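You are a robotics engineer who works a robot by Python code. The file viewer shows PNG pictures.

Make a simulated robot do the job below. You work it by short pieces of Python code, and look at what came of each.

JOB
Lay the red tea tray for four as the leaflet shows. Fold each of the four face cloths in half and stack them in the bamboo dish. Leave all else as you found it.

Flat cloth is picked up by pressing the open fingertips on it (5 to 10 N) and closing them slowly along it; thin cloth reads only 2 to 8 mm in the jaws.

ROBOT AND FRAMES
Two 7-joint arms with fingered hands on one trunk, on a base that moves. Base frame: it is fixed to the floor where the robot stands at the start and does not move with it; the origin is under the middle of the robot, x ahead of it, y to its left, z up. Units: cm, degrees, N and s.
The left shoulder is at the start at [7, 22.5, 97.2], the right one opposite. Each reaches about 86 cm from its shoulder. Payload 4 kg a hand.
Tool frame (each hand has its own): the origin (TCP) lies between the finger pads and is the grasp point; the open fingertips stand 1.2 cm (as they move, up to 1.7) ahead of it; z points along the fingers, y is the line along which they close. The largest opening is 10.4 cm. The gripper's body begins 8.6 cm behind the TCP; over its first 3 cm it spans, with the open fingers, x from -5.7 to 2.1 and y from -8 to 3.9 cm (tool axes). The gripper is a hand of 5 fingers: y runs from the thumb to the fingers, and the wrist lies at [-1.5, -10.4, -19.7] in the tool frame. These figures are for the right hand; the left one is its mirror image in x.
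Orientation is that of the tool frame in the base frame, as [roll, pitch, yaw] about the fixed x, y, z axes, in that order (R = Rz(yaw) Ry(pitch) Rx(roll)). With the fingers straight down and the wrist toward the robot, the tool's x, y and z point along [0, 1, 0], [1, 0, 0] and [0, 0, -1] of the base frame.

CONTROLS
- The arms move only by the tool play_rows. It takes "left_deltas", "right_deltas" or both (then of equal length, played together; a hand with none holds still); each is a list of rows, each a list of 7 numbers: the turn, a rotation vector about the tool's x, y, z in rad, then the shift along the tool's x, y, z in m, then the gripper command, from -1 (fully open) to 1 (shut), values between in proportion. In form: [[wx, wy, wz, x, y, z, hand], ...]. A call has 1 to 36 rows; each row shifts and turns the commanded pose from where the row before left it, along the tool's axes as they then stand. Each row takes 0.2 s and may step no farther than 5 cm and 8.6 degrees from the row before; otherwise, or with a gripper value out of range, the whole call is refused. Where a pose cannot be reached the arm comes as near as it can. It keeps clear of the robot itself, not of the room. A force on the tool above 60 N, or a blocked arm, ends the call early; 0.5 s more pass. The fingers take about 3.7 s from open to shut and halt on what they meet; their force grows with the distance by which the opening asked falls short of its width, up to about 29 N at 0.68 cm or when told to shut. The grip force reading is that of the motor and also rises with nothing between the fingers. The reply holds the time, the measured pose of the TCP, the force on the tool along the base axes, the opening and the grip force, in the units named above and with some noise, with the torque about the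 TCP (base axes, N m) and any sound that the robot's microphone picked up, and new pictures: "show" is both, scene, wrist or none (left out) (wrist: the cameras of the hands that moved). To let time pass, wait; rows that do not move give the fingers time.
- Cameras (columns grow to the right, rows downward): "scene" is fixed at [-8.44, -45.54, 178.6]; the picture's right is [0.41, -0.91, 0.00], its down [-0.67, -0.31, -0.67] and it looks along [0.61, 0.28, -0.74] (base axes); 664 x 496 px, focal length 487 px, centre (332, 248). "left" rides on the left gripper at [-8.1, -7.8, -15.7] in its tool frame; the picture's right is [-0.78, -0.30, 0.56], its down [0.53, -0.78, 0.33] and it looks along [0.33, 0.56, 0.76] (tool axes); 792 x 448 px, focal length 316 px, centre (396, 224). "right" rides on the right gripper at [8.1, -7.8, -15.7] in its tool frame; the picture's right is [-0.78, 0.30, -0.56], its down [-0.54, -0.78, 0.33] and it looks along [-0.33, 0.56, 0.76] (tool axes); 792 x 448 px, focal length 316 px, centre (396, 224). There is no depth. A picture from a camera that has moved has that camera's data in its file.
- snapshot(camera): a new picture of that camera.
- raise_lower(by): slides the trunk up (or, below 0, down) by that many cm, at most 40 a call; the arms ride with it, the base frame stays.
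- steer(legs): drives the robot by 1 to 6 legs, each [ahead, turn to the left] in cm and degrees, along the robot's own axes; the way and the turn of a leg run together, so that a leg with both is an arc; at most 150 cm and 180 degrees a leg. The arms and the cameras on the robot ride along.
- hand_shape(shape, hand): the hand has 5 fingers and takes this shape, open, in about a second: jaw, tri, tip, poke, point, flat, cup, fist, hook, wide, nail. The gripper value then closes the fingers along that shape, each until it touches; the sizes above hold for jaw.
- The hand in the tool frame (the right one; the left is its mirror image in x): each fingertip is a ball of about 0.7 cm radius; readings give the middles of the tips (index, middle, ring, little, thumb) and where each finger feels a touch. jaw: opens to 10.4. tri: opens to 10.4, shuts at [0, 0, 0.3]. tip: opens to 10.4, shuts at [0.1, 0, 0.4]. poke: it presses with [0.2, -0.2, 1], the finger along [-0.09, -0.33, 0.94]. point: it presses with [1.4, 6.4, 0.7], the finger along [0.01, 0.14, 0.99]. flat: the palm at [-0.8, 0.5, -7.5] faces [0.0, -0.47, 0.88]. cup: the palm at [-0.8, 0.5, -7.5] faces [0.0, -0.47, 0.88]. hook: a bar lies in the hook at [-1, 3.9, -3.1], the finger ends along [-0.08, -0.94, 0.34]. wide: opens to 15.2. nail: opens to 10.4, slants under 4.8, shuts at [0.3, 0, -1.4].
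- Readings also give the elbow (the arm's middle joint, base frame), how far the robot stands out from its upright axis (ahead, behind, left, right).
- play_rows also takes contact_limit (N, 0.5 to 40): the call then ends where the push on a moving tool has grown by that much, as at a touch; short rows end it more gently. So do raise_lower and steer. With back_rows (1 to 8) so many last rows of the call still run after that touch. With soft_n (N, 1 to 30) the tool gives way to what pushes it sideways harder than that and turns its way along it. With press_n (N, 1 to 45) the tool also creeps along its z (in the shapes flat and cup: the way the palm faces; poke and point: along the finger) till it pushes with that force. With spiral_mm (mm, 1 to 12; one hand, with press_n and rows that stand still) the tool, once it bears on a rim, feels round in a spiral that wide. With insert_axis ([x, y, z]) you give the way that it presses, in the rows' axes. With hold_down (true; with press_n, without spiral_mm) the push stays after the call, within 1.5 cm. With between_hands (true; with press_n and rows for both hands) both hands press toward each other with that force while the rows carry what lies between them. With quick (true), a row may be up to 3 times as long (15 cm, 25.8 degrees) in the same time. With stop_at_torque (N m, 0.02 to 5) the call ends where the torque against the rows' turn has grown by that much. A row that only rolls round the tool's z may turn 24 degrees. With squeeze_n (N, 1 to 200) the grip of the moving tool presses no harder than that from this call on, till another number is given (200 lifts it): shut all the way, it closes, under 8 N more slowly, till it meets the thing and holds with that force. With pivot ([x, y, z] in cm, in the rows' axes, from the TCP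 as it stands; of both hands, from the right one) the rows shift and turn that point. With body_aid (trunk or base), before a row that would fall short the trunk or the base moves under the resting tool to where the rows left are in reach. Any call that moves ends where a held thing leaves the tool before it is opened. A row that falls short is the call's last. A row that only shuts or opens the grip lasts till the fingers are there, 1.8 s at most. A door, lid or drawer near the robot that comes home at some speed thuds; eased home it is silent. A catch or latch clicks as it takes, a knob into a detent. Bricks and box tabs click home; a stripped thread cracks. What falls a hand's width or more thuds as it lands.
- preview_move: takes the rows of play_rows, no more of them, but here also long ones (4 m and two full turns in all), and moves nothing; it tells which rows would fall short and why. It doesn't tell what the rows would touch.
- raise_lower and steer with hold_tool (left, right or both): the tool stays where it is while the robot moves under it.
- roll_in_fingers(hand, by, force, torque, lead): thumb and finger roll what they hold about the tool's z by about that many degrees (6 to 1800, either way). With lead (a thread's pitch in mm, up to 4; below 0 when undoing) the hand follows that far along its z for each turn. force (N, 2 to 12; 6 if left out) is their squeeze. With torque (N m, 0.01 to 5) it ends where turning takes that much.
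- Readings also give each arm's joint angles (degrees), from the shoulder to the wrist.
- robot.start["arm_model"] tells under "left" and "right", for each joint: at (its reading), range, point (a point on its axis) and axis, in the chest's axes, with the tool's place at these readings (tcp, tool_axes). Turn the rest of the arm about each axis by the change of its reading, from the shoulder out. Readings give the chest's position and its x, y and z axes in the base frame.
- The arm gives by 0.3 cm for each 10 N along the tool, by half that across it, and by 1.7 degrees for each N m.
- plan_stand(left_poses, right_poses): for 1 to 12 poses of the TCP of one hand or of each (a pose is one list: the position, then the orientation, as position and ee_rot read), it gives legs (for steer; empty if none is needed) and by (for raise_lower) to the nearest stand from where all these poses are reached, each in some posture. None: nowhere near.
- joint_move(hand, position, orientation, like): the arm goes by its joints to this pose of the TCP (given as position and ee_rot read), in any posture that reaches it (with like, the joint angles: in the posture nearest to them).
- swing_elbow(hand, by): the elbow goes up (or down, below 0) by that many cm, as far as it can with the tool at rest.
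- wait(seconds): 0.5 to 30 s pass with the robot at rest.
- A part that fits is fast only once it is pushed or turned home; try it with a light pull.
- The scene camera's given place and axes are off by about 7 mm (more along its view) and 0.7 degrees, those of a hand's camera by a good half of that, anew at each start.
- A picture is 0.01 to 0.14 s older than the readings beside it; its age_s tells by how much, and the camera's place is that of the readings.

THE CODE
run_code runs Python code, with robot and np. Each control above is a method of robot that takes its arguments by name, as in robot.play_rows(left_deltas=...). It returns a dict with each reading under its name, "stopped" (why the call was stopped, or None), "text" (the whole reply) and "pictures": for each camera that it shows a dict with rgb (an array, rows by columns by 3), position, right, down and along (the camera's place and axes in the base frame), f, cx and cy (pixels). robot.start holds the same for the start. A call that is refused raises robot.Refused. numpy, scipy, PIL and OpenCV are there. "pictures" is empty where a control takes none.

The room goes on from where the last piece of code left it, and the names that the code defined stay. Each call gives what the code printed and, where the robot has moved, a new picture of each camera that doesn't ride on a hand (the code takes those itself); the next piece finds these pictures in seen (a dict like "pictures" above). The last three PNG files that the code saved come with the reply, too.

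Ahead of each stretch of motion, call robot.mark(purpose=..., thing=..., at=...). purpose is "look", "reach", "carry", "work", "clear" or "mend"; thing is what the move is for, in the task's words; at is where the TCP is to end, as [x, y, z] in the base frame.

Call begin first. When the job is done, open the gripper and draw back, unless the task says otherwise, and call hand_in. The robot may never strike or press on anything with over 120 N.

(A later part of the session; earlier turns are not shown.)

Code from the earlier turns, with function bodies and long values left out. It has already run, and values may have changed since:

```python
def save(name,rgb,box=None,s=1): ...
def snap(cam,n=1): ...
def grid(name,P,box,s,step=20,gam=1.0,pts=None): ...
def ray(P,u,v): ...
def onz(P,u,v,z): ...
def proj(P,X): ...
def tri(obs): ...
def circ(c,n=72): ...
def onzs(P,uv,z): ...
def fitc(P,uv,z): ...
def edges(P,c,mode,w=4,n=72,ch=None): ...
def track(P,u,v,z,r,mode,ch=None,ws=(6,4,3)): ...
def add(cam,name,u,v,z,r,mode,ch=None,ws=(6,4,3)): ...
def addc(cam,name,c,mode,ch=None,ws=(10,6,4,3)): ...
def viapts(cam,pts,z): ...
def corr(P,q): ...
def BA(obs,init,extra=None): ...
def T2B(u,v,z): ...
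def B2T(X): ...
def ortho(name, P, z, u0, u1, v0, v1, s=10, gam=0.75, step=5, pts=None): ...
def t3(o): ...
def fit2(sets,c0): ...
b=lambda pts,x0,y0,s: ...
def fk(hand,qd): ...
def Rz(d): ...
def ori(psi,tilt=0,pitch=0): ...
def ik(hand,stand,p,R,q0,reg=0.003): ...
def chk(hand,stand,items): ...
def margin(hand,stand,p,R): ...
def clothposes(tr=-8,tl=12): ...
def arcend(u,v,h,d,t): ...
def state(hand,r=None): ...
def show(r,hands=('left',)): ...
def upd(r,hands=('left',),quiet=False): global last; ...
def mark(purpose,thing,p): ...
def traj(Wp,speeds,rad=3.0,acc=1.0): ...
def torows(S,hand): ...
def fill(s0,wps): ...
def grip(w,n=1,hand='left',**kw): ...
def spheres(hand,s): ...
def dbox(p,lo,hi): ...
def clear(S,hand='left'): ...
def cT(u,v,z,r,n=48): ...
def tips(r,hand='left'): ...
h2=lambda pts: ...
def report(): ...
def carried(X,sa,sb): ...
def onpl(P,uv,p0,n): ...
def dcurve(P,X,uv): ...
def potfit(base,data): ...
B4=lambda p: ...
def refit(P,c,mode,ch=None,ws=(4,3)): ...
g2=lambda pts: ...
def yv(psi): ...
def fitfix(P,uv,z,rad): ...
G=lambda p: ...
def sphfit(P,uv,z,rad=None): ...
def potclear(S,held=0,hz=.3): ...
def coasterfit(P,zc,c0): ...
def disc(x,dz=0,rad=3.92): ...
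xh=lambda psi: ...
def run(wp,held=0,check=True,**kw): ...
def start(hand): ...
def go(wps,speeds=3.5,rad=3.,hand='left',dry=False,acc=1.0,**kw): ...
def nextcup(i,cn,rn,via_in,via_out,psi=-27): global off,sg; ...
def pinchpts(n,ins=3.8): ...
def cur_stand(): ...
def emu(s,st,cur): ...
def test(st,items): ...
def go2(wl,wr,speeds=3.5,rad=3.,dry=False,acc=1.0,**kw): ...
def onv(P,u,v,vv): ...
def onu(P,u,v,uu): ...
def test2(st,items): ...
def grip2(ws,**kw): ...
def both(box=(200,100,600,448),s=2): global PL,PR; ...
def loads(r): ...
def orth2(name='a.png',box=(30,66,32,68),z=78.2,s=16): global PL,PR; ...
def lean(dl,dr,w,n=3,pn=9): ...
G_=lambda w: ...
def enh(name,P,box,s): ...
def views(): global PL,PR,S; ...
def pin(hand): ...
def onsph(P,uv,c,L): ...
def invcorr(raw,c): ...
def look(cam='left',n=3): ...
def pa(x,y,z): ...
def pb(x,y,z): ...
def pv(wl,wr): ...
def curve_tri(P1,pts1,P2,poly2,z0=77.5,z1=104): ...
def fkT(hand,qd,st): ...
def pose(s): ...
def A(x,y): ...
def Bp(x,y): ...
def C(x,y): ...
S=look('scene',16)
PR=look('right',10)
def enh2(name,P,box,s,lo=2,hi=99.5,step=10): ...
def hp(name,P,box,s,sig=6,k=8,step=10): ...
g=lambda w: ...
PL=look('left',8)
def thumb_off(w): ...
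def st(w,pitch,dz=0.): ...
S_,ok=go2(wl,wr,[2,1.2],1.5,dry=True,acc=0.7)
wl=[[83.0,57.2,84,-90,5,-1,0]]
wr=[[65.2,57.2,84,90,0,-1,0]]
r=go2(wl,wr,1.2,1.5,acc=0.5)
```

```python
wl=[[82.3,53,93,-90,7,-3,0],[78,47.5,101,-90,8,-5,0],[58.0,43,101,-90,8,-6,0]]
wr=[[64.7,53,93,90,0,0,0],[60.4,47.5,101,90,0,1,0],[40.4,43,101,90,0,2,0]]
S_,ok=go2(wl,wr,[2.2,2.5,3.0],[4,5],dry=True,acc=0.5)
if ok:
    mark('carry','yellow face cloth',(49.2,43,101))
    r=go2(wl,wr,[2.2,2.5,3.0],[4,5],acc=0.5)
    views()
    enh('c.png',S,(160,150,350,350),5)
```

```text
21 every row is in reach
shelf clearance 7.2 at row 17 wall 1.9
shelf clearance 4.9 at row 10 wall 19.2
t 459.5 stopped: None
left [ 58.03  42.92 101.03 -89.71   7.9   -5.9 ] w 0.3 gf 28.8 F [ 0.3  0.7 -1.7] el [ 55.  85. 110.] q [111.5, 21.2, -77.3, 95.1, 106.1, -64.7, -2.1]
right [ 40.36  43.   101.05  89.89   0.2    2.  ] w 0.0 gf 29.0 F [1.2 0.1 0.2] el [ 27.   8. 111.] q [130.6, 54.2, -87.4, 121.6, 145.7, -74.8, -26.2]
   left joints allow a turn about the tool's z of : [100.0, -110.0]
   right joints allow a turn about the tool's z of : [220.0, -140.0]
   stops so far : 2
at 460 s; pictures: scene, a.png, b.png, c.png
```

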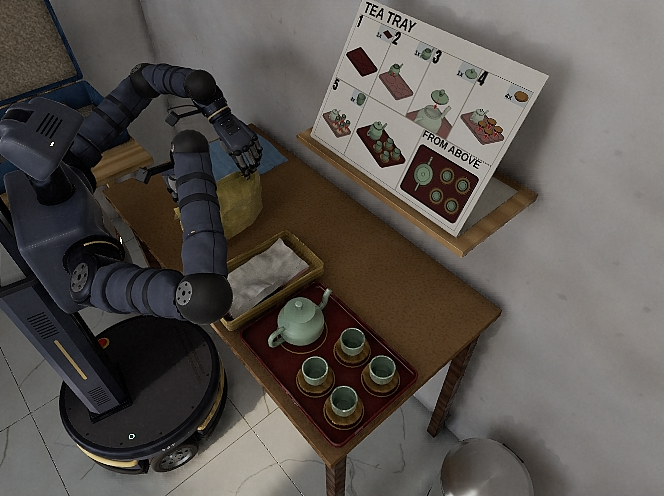

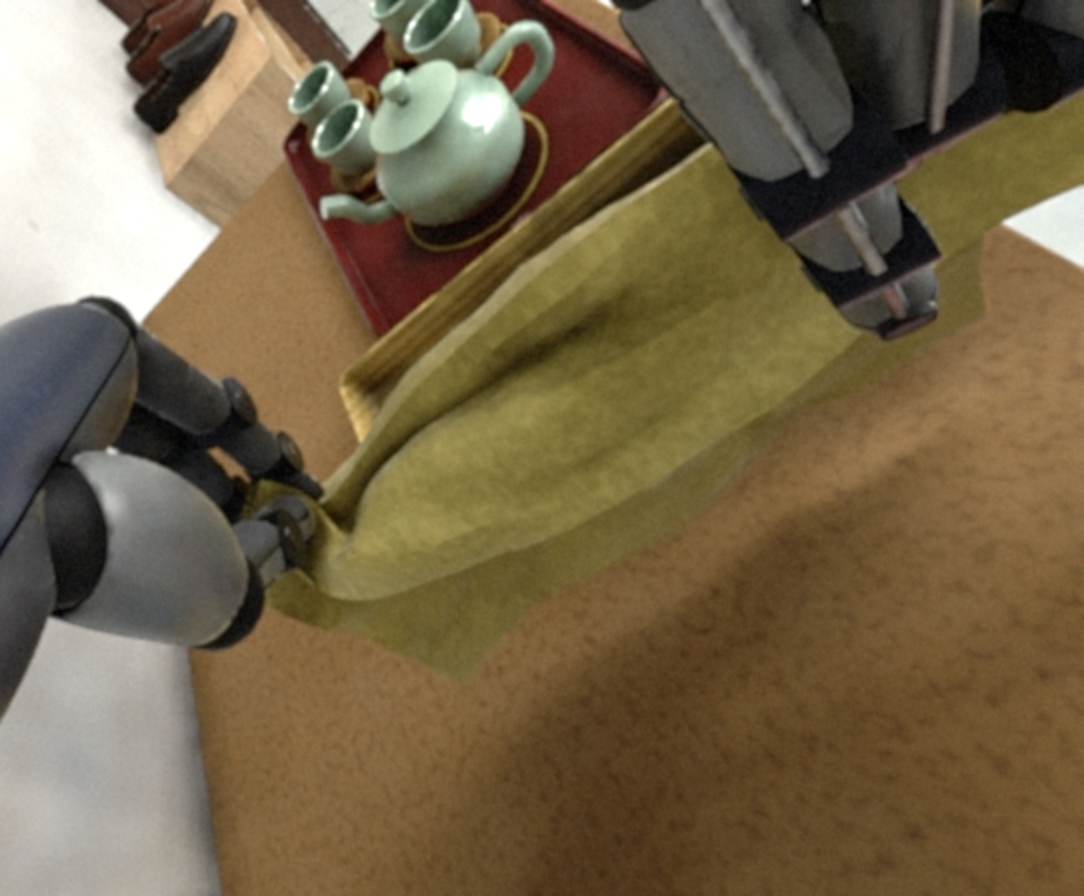

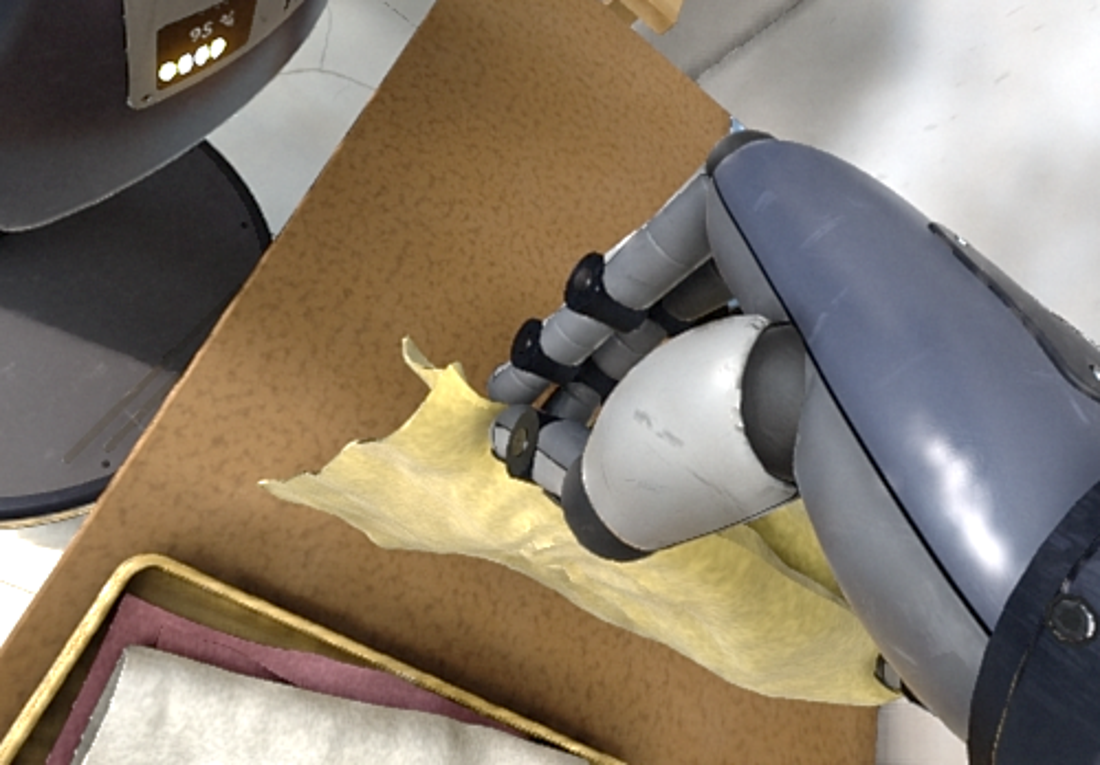

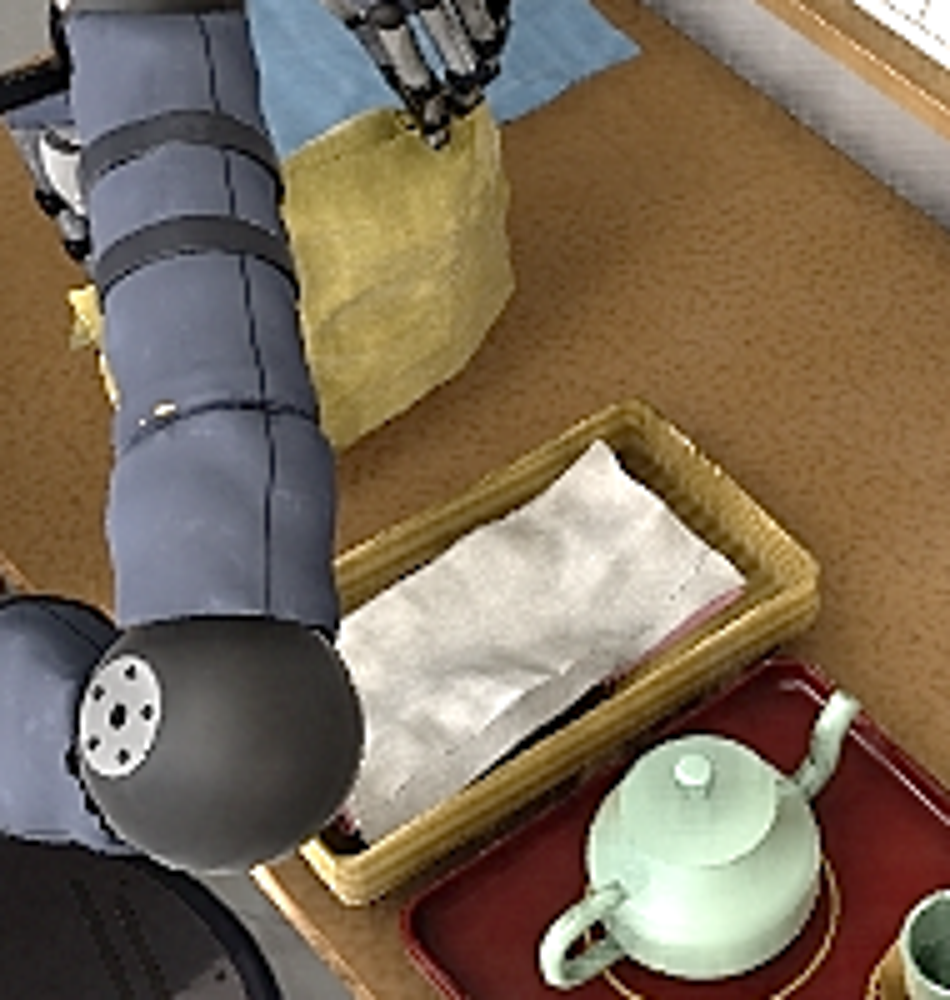

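```python
C2=lambda x,y:(S,160+x/5-.4,150+y/5-.4)
print('near bottom',t3([Bp(262,483),A(985,315)]))
print('far bottom',t3([A(460,685),C2(513,290)]))
print('near top corner',t3([Bp(407,337),C2(75,345)]))
print('white fold near', B2T(onz(*Bp(128,648),81)).round(1), 'far',B2T(onz(*C2(600,440),81)).round(1))
print('white far right corner',B2T(onz(*C2(745,585),80)).round(1))
curve_tri(PL,[A(x,y)[1:] for x,y in ((540,600),(660,540),(760,450))],S,[C2(x,y)[1:] for x,y in ((513,290),(460,368),(390,415),(333,448))])
```

```text
near bottom (array([37.9, 40.5, 83.6]), [array([-0.2, -0.7]), array([-1.5,  0.1])])
far bottom (array([62.3, 43.9, 85.1]), [array([ 1. , -0.3]), array([ 0.2, -0.2])])
near top corner (array([38. , 44.7, 95.6]), [array([0.9, 0.6]), array([-0.3,  0.2])])
white fold near [36.8 33.  81. ] far [61.  34.6 81. ]
white far right corner [60.9 21.9 80. ]
(519.75, 299.75) [57.3 41.8 84. ] 0.04
(579.75, 269.75) [51.4 41.8 83.3] 0.09
(629.75, 224.75) [46.2 41.1 84.6] 7.65
at 460 s; pictures: none, as the robot has not moved
```

```python
wl=[[58.0,40.5,95.6,-90,8,-6,0],[58.0,32,94,-90,7,-9,0],[58.0,23.5,89.8,-90,6,-12,0]]
wr=[[40.4,40.5,95.8,90,0,2,0],[40.4,32,94.2,90,0,3,0],[40.4,23.5,89.8,90,0,6,0]]
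S_,ok=go2(wl,wr,[1.6,2.0,1.8],[3,4],dry=True,acc=0.4)
if ok:
    mark('work','yellow face cloth',(49.2,23.5,89.8))
    r=go2(wl,wr,[1.6,2.0,1.8],[3,4],acc=0.4)
    views()
```

```text
17 every row is in reach
shelf clearance 7.9 at row 0 wall 27.1
shelf clearance 20.4 at row 6 wall 44.1
t 463.8 stopped: None
left [ 58.    23.42  89.83 -89.91   5.9  -12.  ] w 0.3 gf 28.9 F [ 0.1  1.2 -1.1] el [ 55.  68. 103.] q [99.7, -6.6, -85.1, 71.1, 93.7, -47.6, -2.1]
right [40.36 23.48 89.85 89.99  0.3   5.9 ] w 0.0 gf 29.0 F [-0.   0.3 -0.1] el [ 16.   3. 100.] q [117.1, 83.8, -92.8, 120.7, 132.4, -92.6, -55.7]
   left joints allow a turn about the tool's z of : [40.0, -70.0]
   right joints allow a turn about the tool's z of : [70.0, -130.0]
   stops so far : 2
at 464 s; pictures: scene, a.png, b.png, c.png
```

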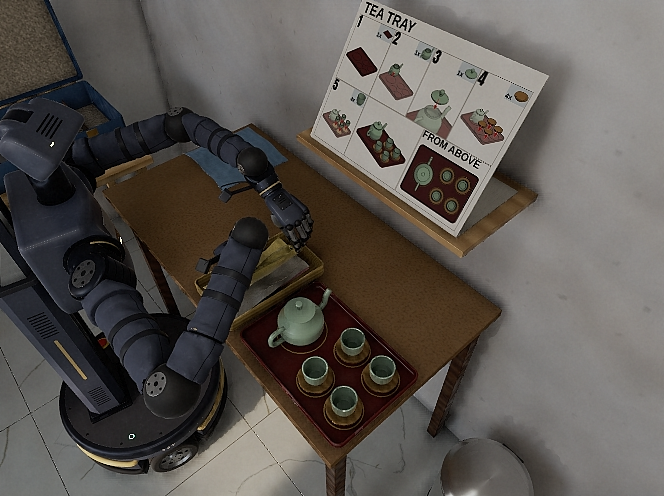

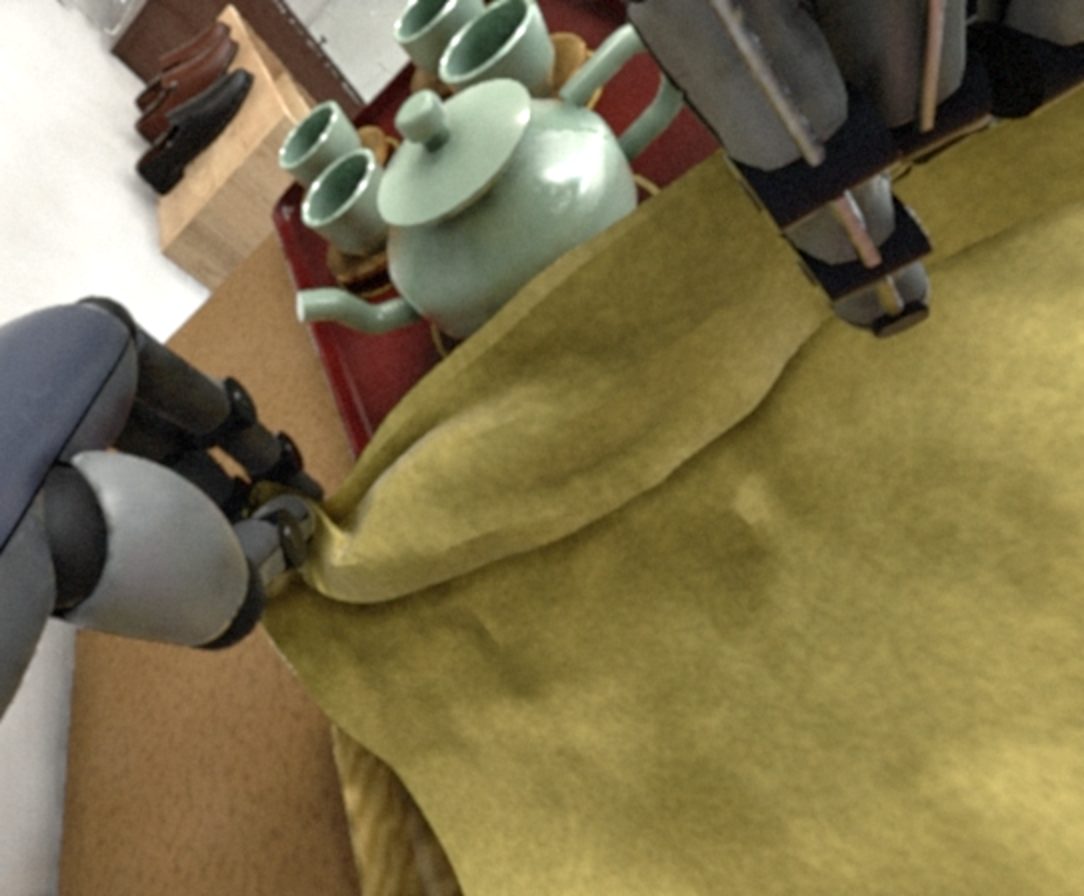

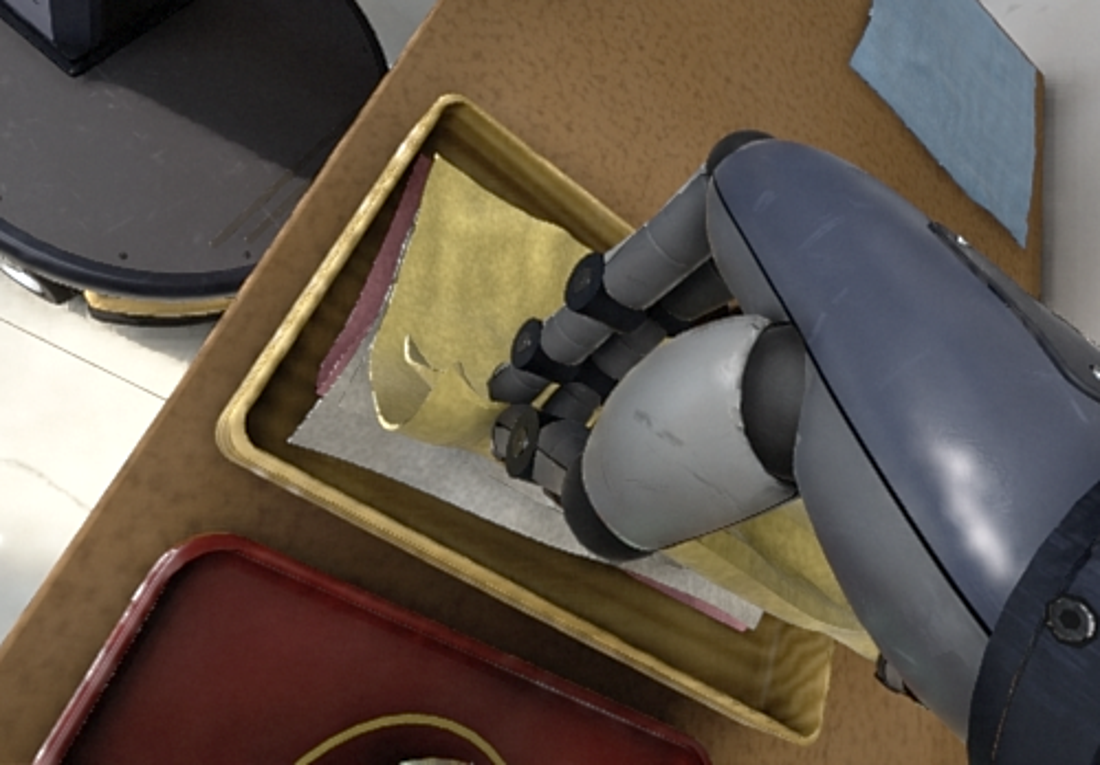

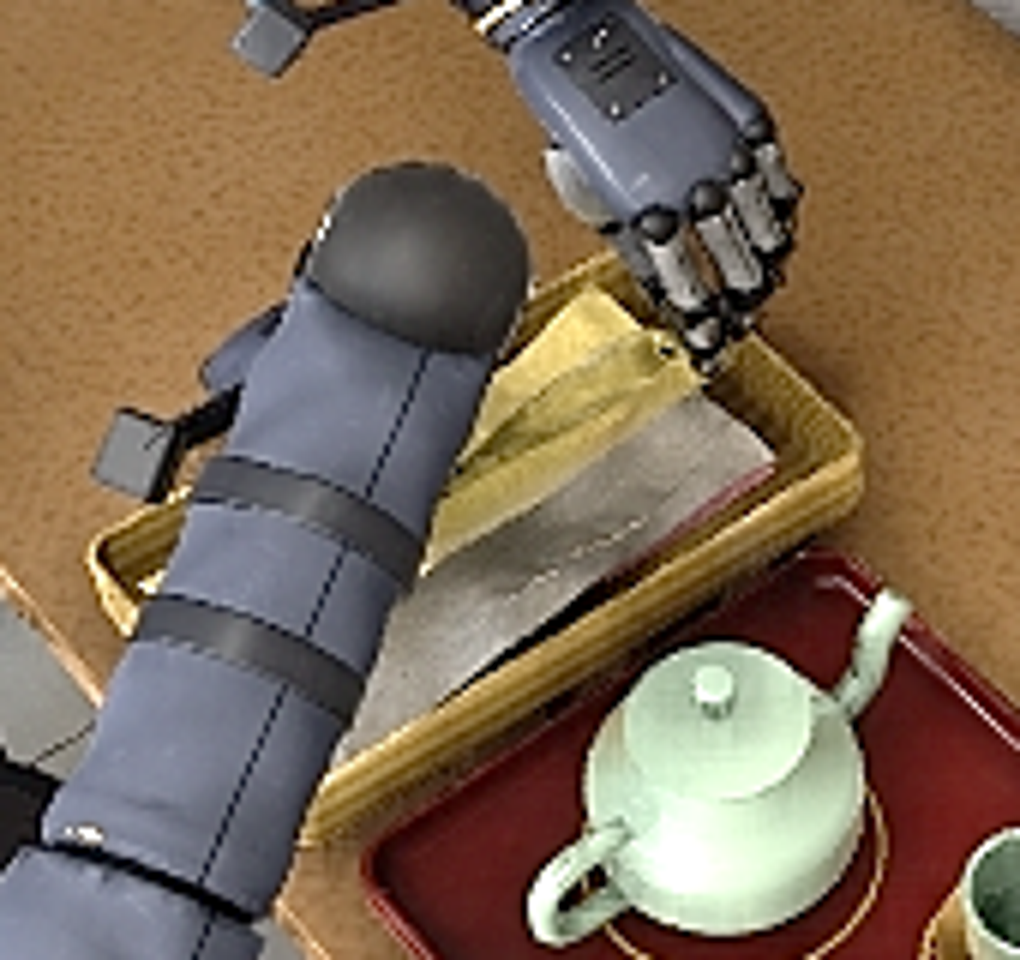

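```python
print('near',t3([Bp(434,155),C(150,580)]))
for z in (80.5,81.5,82.5):
    print(z,'near corner',B2T(onz(*Bp(434,155),z)).round(1),'edge',B2T(onz(*Bp(560,228),z)).round(1),B2T(onz(*Bp(590,252),z)).round(1),'far corner',B2T(onz(*C(592,288),z)).round(1),'edge',B2T(onz(*C(500,368),z)).round(1))
    print('   far side',B2T(onz(*A(462,895),z)).round(1),B2T(onz(*A(395,770),z)).round(1),' near belly',B2T(onz(*Bp(385,428),z+2)).round(1))
grid('a.png',PL,(300,200,792,448),2.2,gam=0.8)
```

```text
near (array([36. , 32.6, 82.3]), [array([0.5, 1.8]), array([-0.7, -0.1])])
80.5 near corner [36.1 33.9 80.5] edge [42.9 34.7 80.5] [44.8 34.5 80.5] far corner [60.9 35.3 80.5] edge [54.8 34.  80.5]
   far side [61.3 31.4 80.5] [62.4 27.1 80.5]  near belly [39.1 22.2 82.5]
81.5 near corner [36.  33.3 81.5] edge [42.5 34.  81.5] [44.4 33.9 81.5] far corner [60.4 34.5 81.5] edge [54.4 33.2 81.5]
   far side [60.7 31.5 81.5] [61.8 27.5 81.5]  near belly [38.8 22.  83.5]
82.5 near corner [35.8 32.6 82.5] edge [42.1 33.3 82.5] [43.9 33.2 82.5] far corner [59.9 33.7 82.5] edge [53.9 32.4 82.5]
   far side [60.1 31.7 82.5] [61.2 27.8 82.5]  near belly [38.5 21.8 84.5]
at 464 s; pictures: a.png
```

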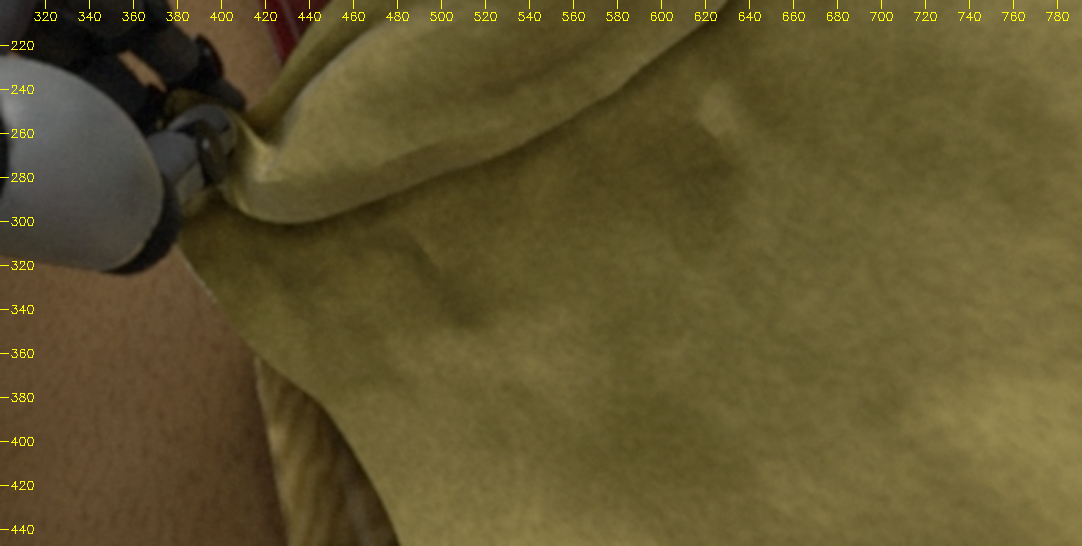

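```python
wl=[[58.0,30.8,88.8,-90,5,-6,0],[58.0,30.5,86.3,-90,4,-3,0],[58.0,29.2,83.4,-90,4,-1,0]]
wr=[[40.4,31.0,89.0,90,0,3,0],[40.4,30.0,86.3,90,0,1,0],[40.4,27.2,83.4,90,0,0,0]]
S_,ok=go2(wl,wr,[1.6,1.2,1.2],[2.5,1.5],dry=True,acc=0.4)
pv(wl+[[58,29.2,79.8]],wr+[[40.4,27.2,79.8,90,0,-1]])
if ok:
    mark('work','yellow face cloth',(49.2,28.2,83.4))
    r=go2(wl,wr,[1.6,1.2,1.2],[2.5,1.5],acc=0.4)
    views()
```

```text
13 every row is in reach
shelf clearance 8.0 at row 0 wall 26.9
shelf clearance 20.7 at row 0 wall 44.1
every row is in reach
t 466.8 stopped: None
left [ 58.    29.1   83.38 -89.81   3.9   -0.8 ] w 0.3 gf 29.3 F [ 0.1 -2.9 -0.9] el [ 56.  71. 102.] q [98.3, -2.1, -90.8, 77.4, 94.4, -52.9, 0.1]
right [40.33 27.22 83.43 90.19  0.1  -0.  ] w 0.0 gf 29.7 F [0.7 1.3 0.6] el [15.  3. 99.] q [106.8, 86.1, -95.9, 127.2, 129.3, -78.8, -60.0]
   left joints allow a turn about the tool's z of : [50.0, -80.0]
   right joints allow a turn about the tool's z of : [50.0, -150.0]
   stops so far : 2
at 467 s; pictures: scene, a.png, b.png, c.png
```

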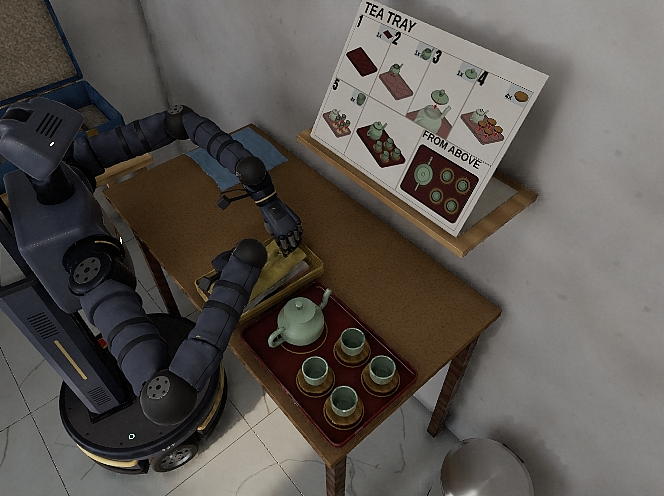

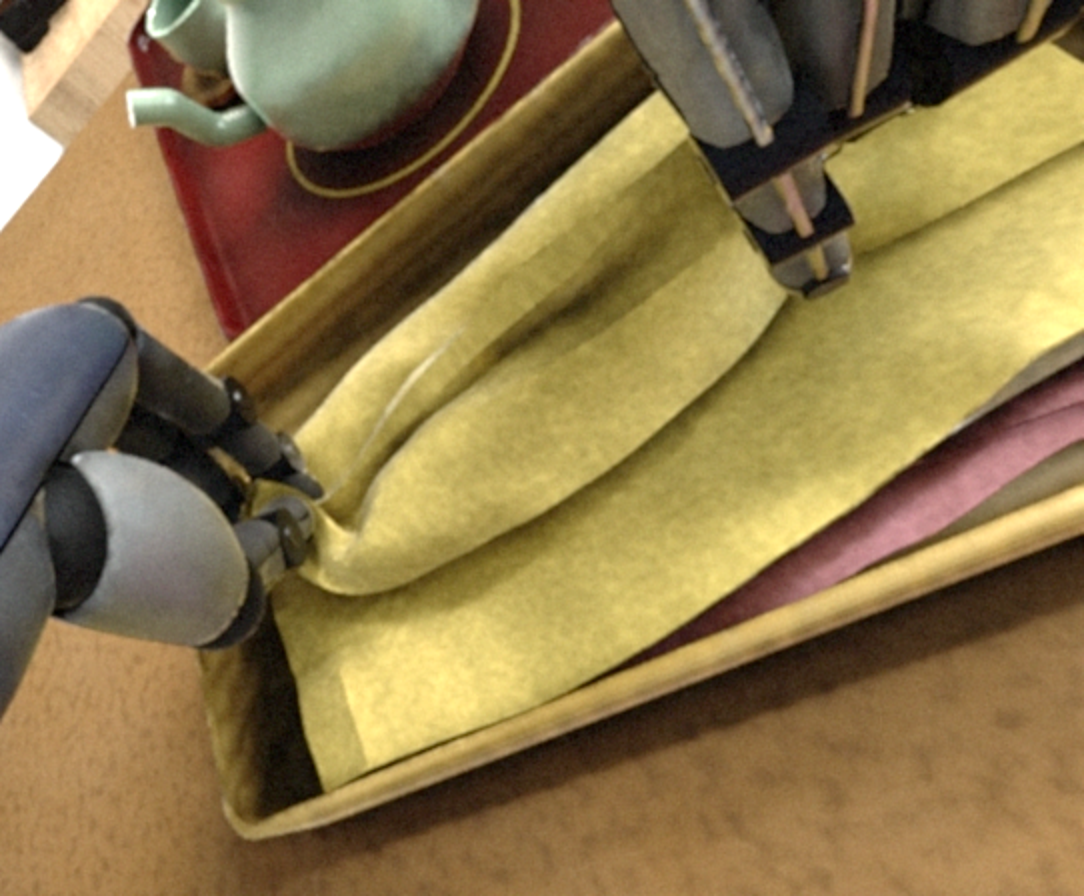

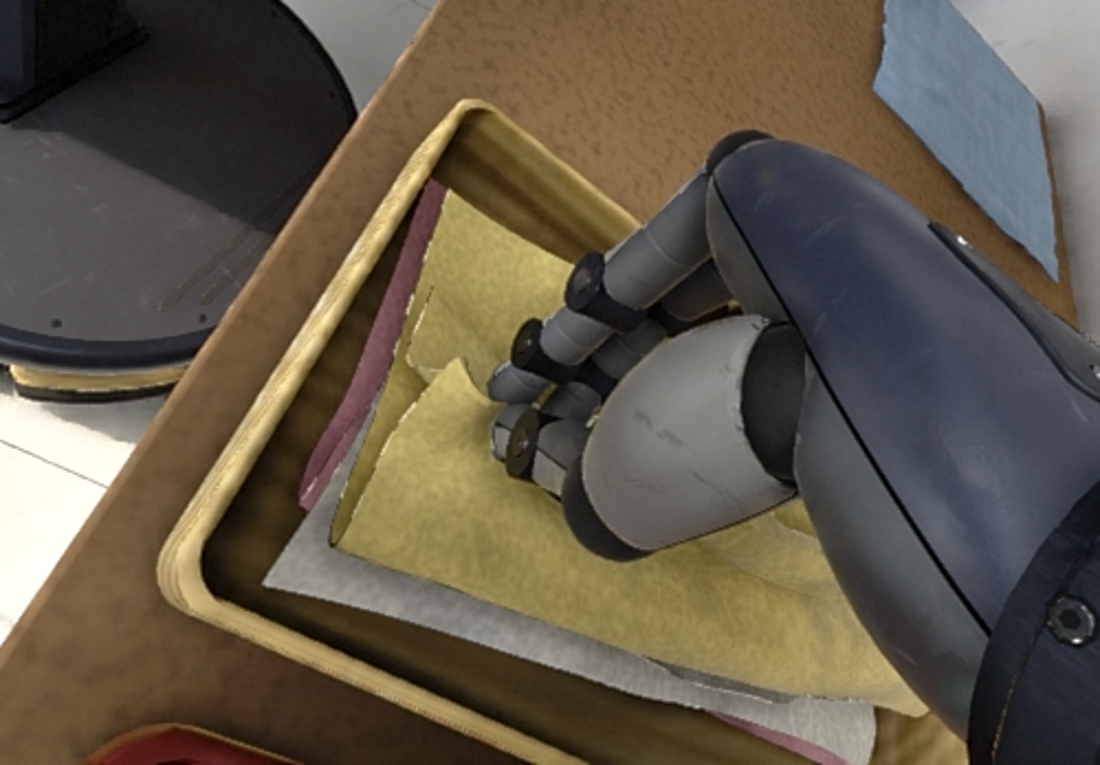

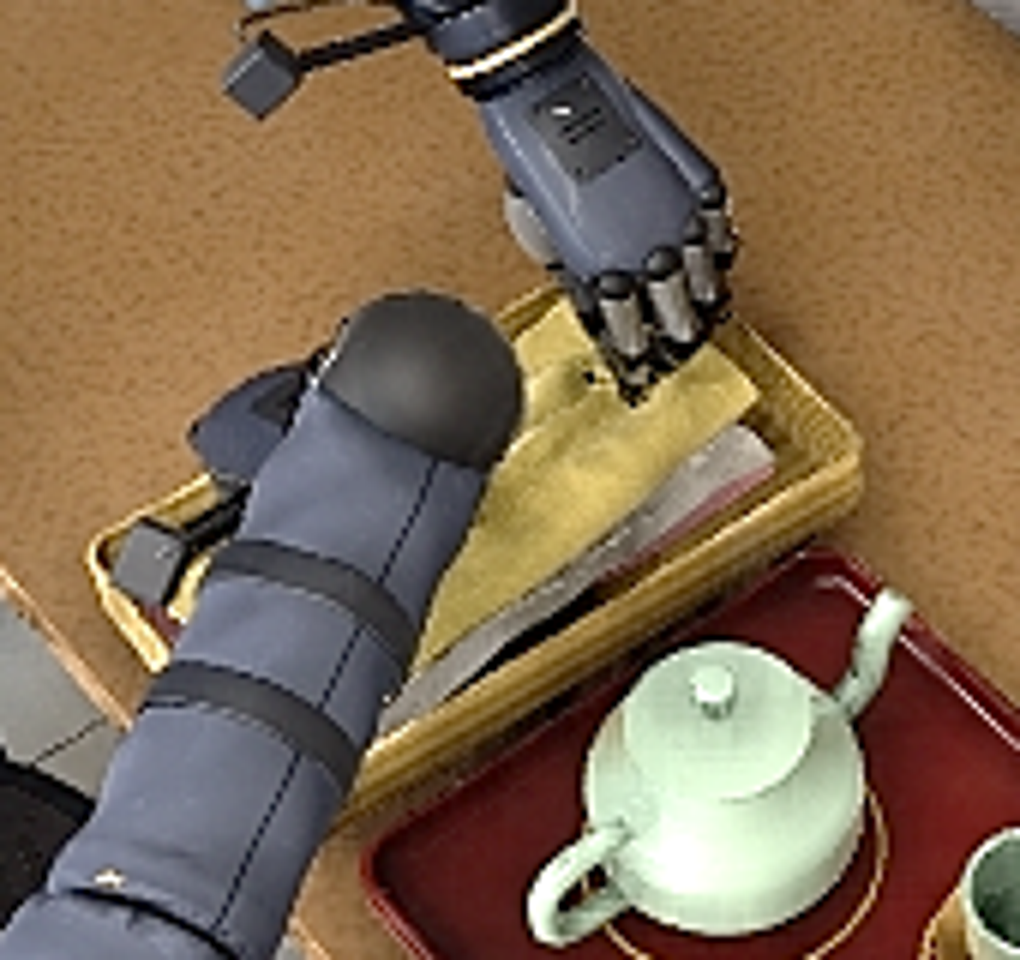

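```python
for z in (80.5,81.5,82.5):
    f=lambda o:B2T(onz(*o,z)).round(1)[:2].tolist()
    print(z,'near bottom',f(Bp(448,192)),'near top',f(Bp(433,288)),'near fold',f(Bp(332,543)),'far fold',f(Bp(925,712)))
    print('   far bottom',f(A(326,792)),'bottom edge',f(A(650,650)),f(A(860,505)),f(A(1040,355)),'top edge',f(A(350,595)),f(A(560,500)),f(A(740,365)),f(A(900,240)),f(A(1080,150)))
print(t3([Bp(925,712),C(758,392)]))
```

```text
80.5 near bottom [36.3, 33.3] near top [37.3, 29.9] near fold [37.8, 22.0] far fold [63.1, 25.5]
   far bottom [61.4, 35.1] bottom edge [51.3, 35.3] [46.1, 34.4] [42.0, 33.4] top edge [58.3, 30.2] [51.2, 31.0] [45.8, 30.3] [41.8, 29.8] [38.7, 30.2]
81.5 near bottom [36.1, 32.6] near top [37.0, 29.3] near fold [37.5, 21.9] far fold [61.5, 25.1]
   far bottom [60.7, 35.3] bottom edge [51.2, 35.4] [46.2, 34.6] [42.4, 33.6] top edge [57.8, 30.6] [51.0, 31.4] [46.0, 30.8] [42.2, 30.2] [39.3, 30.6]
82.5 near bottom [35.9, 31.8] near top [36.8, 28.7] near fold [37.2, 21.7] far fold [59.9, 24.8]
   far bottom [60.0, 35.4] bottom edge [51.1, 35.5] [46.4, 34.8] [42.8, 33.9] top edge [57.2, 31.0] [50.9, 31.7] [46.2, 31.2] [42.6, 30.6] [39.9, 31.0]
(array([62.7, 25.3, 80.7]), [array([-1.2,  1. ]), array([-0.2, -0.5])])
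at 467 s; pictures: none, as the robot has not moved
```

```python
wl=[[58.0,29.5,86,-90,4,-1,0],[58.0,33.2,86.6,-90,4,-1,0]]
wr=[[40.4,27.8,86.8,90,0,0,0],[40.4,31.2,87.6,90,0,0,0]]
S_,ok=go2(wl,wr,1.3,1.8,dry=True,acc=0.4)
if ok:
    mark('work','yellow face cloth',(49.2,32.2,87))
    r=go2(wl,wr,1.3,1.8,acc=0.4)
    views()
```

```text
8 every row is in reach
shelf clearance 10.2 at row 4 wall 26.9
shelf clearance 21.2 at row 8 wall 44.1
t 468.6 stopped: None
left [ 57.97  33.18  86.61 -89.81   4.    -0.9 ] w 0.3 gf 29.3 F [-1.6 -2.5  0.1] el [ 57.  75. 104.] q [100.8, 4.9, -87.9, 85.1, 95.7, -56.1, 1.3]
right [40.38 31.23 87.65 90.19  0.2   0.1 ] w 0.0 gf 28.9 F [0.5 0.3 0. ] el [ 18.   3. 101.] q [117.3, 79.9, -98.3, 129.3, 133.9, -77.4, -50.4]
   left joints allow a turn about the tool's z of : [70.0, -100.0]
   right joints allow a turn about the tool's z of : [40.0, -160.0]
   stops so far : 2
at 469 s; pictures: scene, a.png, b.png, c.png
```

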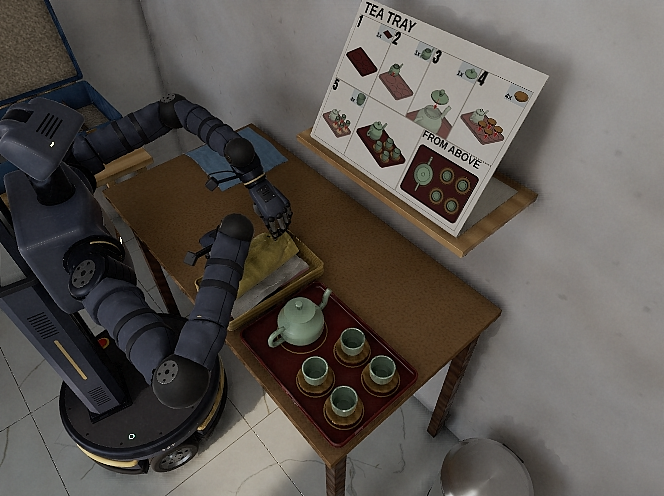

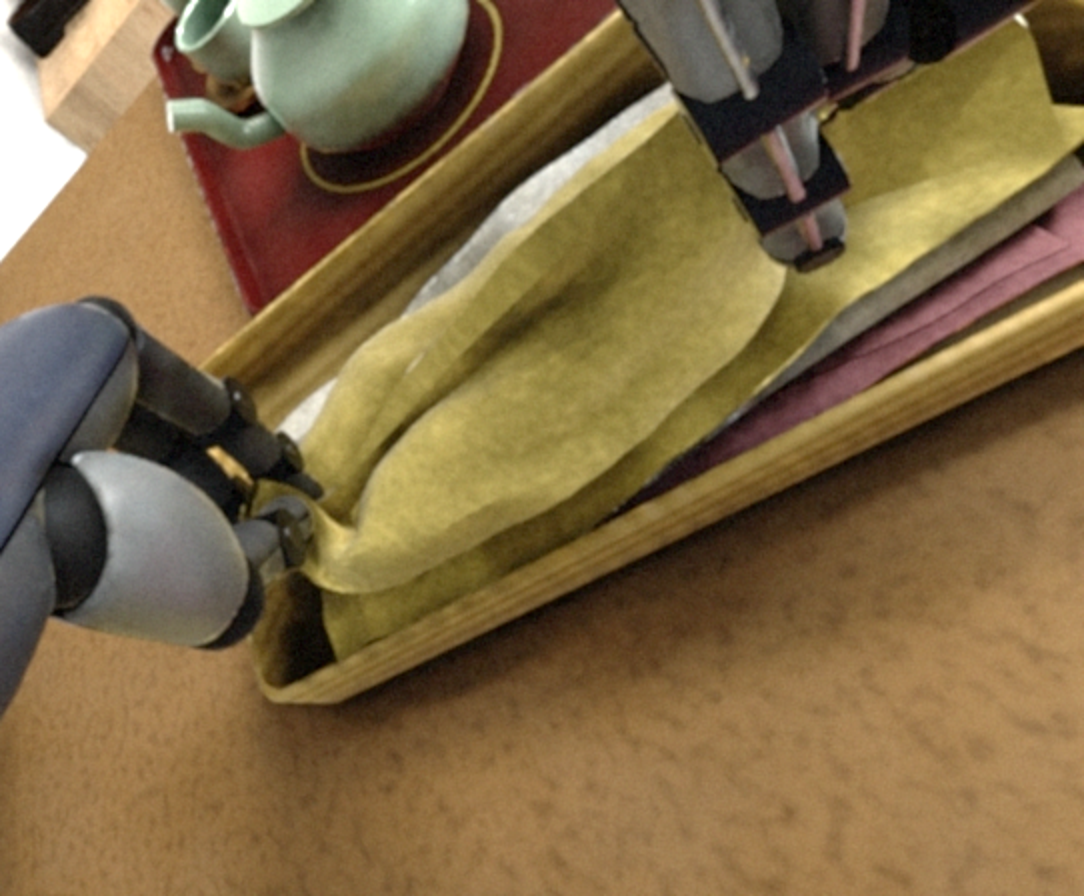

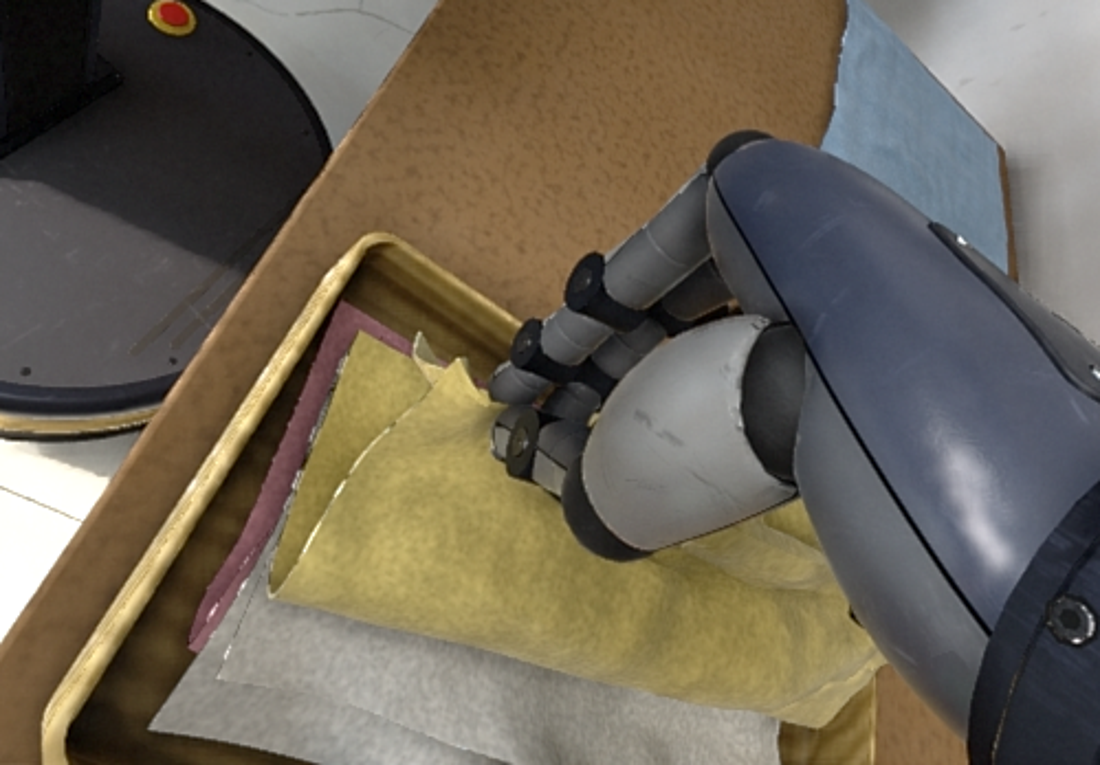

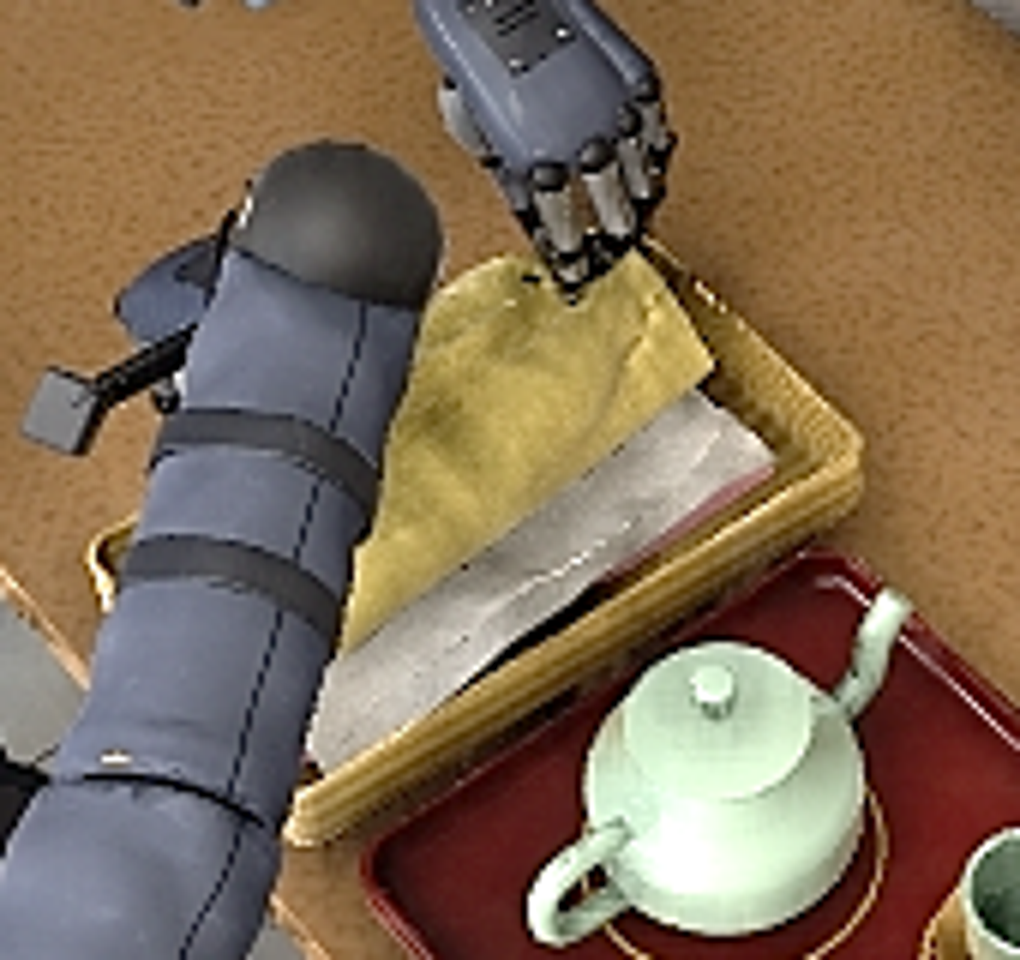

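```python
print('near top corner',t3([Bp(418,333),A(1053,105)]))
for z in (81.5,82.5,83.5,84.5):
    f=lambda o:B2T(onz(*o,z)).round(1)[:2].tolist()
    print(z,'near bottom',f(Bp(358,331)),'near fold',f(Bp(272,597)),'far fold',f(Bp(822,727)))
    print('   bottom edge',f(A(640,495)),f(A(800,350)),f(A(1000,200)),'top edge',f(A(350,593)),f(A(540,512)),f(A(740,350)),f(A(850,210)),f(A(950,170)))
```

```text
near top corner (array([37.9, 32.9, 83.4]), [array([0.3, 1.1]), array([ 2.8, -0.6])])
81.5 near bottom [36.4, 32.8] near fold [37.9, 24.6] far fold [61.2, 27.9]
   bottom edge [49.5, 35.3] [44.1, 34.0] [39.0, 33.3] top edge [59.4, 33.2] [52.1, 34.2] [45.1, 33.1] [40.9, 31.3] [39.0, 31.9]
82.5 near bottom [36.3, 32.3] near fold [37.6, 24.5] far fold [59.9, 27.7]
   bottom edge [49.4, 35.6] [44.4, 34.4] [39.5, 33.7] top edge [58.9, 33.7] [51.9, 34.6] [45.3, 33.5] [41.3, 31.8] [39.5, 32.4]
83.5 near bottom [36.1, 31.9] near fold [37.4, 24.5] far fold [58.6, 27.5]
   bottom edge [49.4, 35.9] [44.6, 34.7] [40.0, 34.1] top edge [58.3, 34.1] [51.8, 35.0] [45.5, 33.9] [41.7, 32.3] [40.0, 32.9]
84.5 near bottom [35.9, 31.5] near fold [37.1, 24.4] far fold [57.3, 27.3]
   bottom edge [49.4, 36.2] [44.9, 35.1] [40.5, 34.5] top edge [57.8, 34.5] [51.6, 35.3] [45.7, 34.4] [42.2, 32.9] [40.5, 33.4]
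at 469 s; pictures: none, as the robot has not moved
```

```python
wl=[[58.0,33.1,84.4,-90,4,-1,0],[58.0,31.6,82.9,-90,4,-1,0]]
wr=[[40.4,31.2,85.0,90,0,0,0],[40.4,29.3,82.7,90,0,0,0]]
S_,ok=go2(wl,wr,1.0,1.0,dry=True,acc=0.4)
if ok:
    mark('work','yellow face cloth',(49.2,30.4,82.8))
    r=go2(wl,wr,1.0,1.0,acc=0.4)
    views()
    for z in (81,82):
        f=lambda o:B2T(onz(*o,z)).round(1)[:2].tolist()
```

```text
8 every row is in reach
shelf clearance 11.6 at row 0 wall 26.9
shelf clearance 21.2 at row 0 wall 44.1
t 470.8 stopped: None
left [ 58.02  31.59  82.88 -90.31   3.9   -0.9 ] w 0.3 gf 28.5 F [-0.7 -0.6 -0.6] el [ 57.  73. 102.] q [97.9, 2.4, -90.9, 82.9, 93.5, -52.6, 0.8]
right [40.43 29.27 82.7  89.69  0.2   0.  ] w 0.0 gf 28.4 F [0.7 0.2 0.4] el [16.  3. 99.] q [111.0, 84.1, -101.6, 129.7, 128.2, -74.6, -57.1]
   left joints allow a turn about the tool's z of : [60.0, -90.0]
   right joints allow a turn about the tool's z of : [40.0, -160.0]
   stops so far : 2
at 471 s; pictures: scene, a.png, b.png, c.png
```

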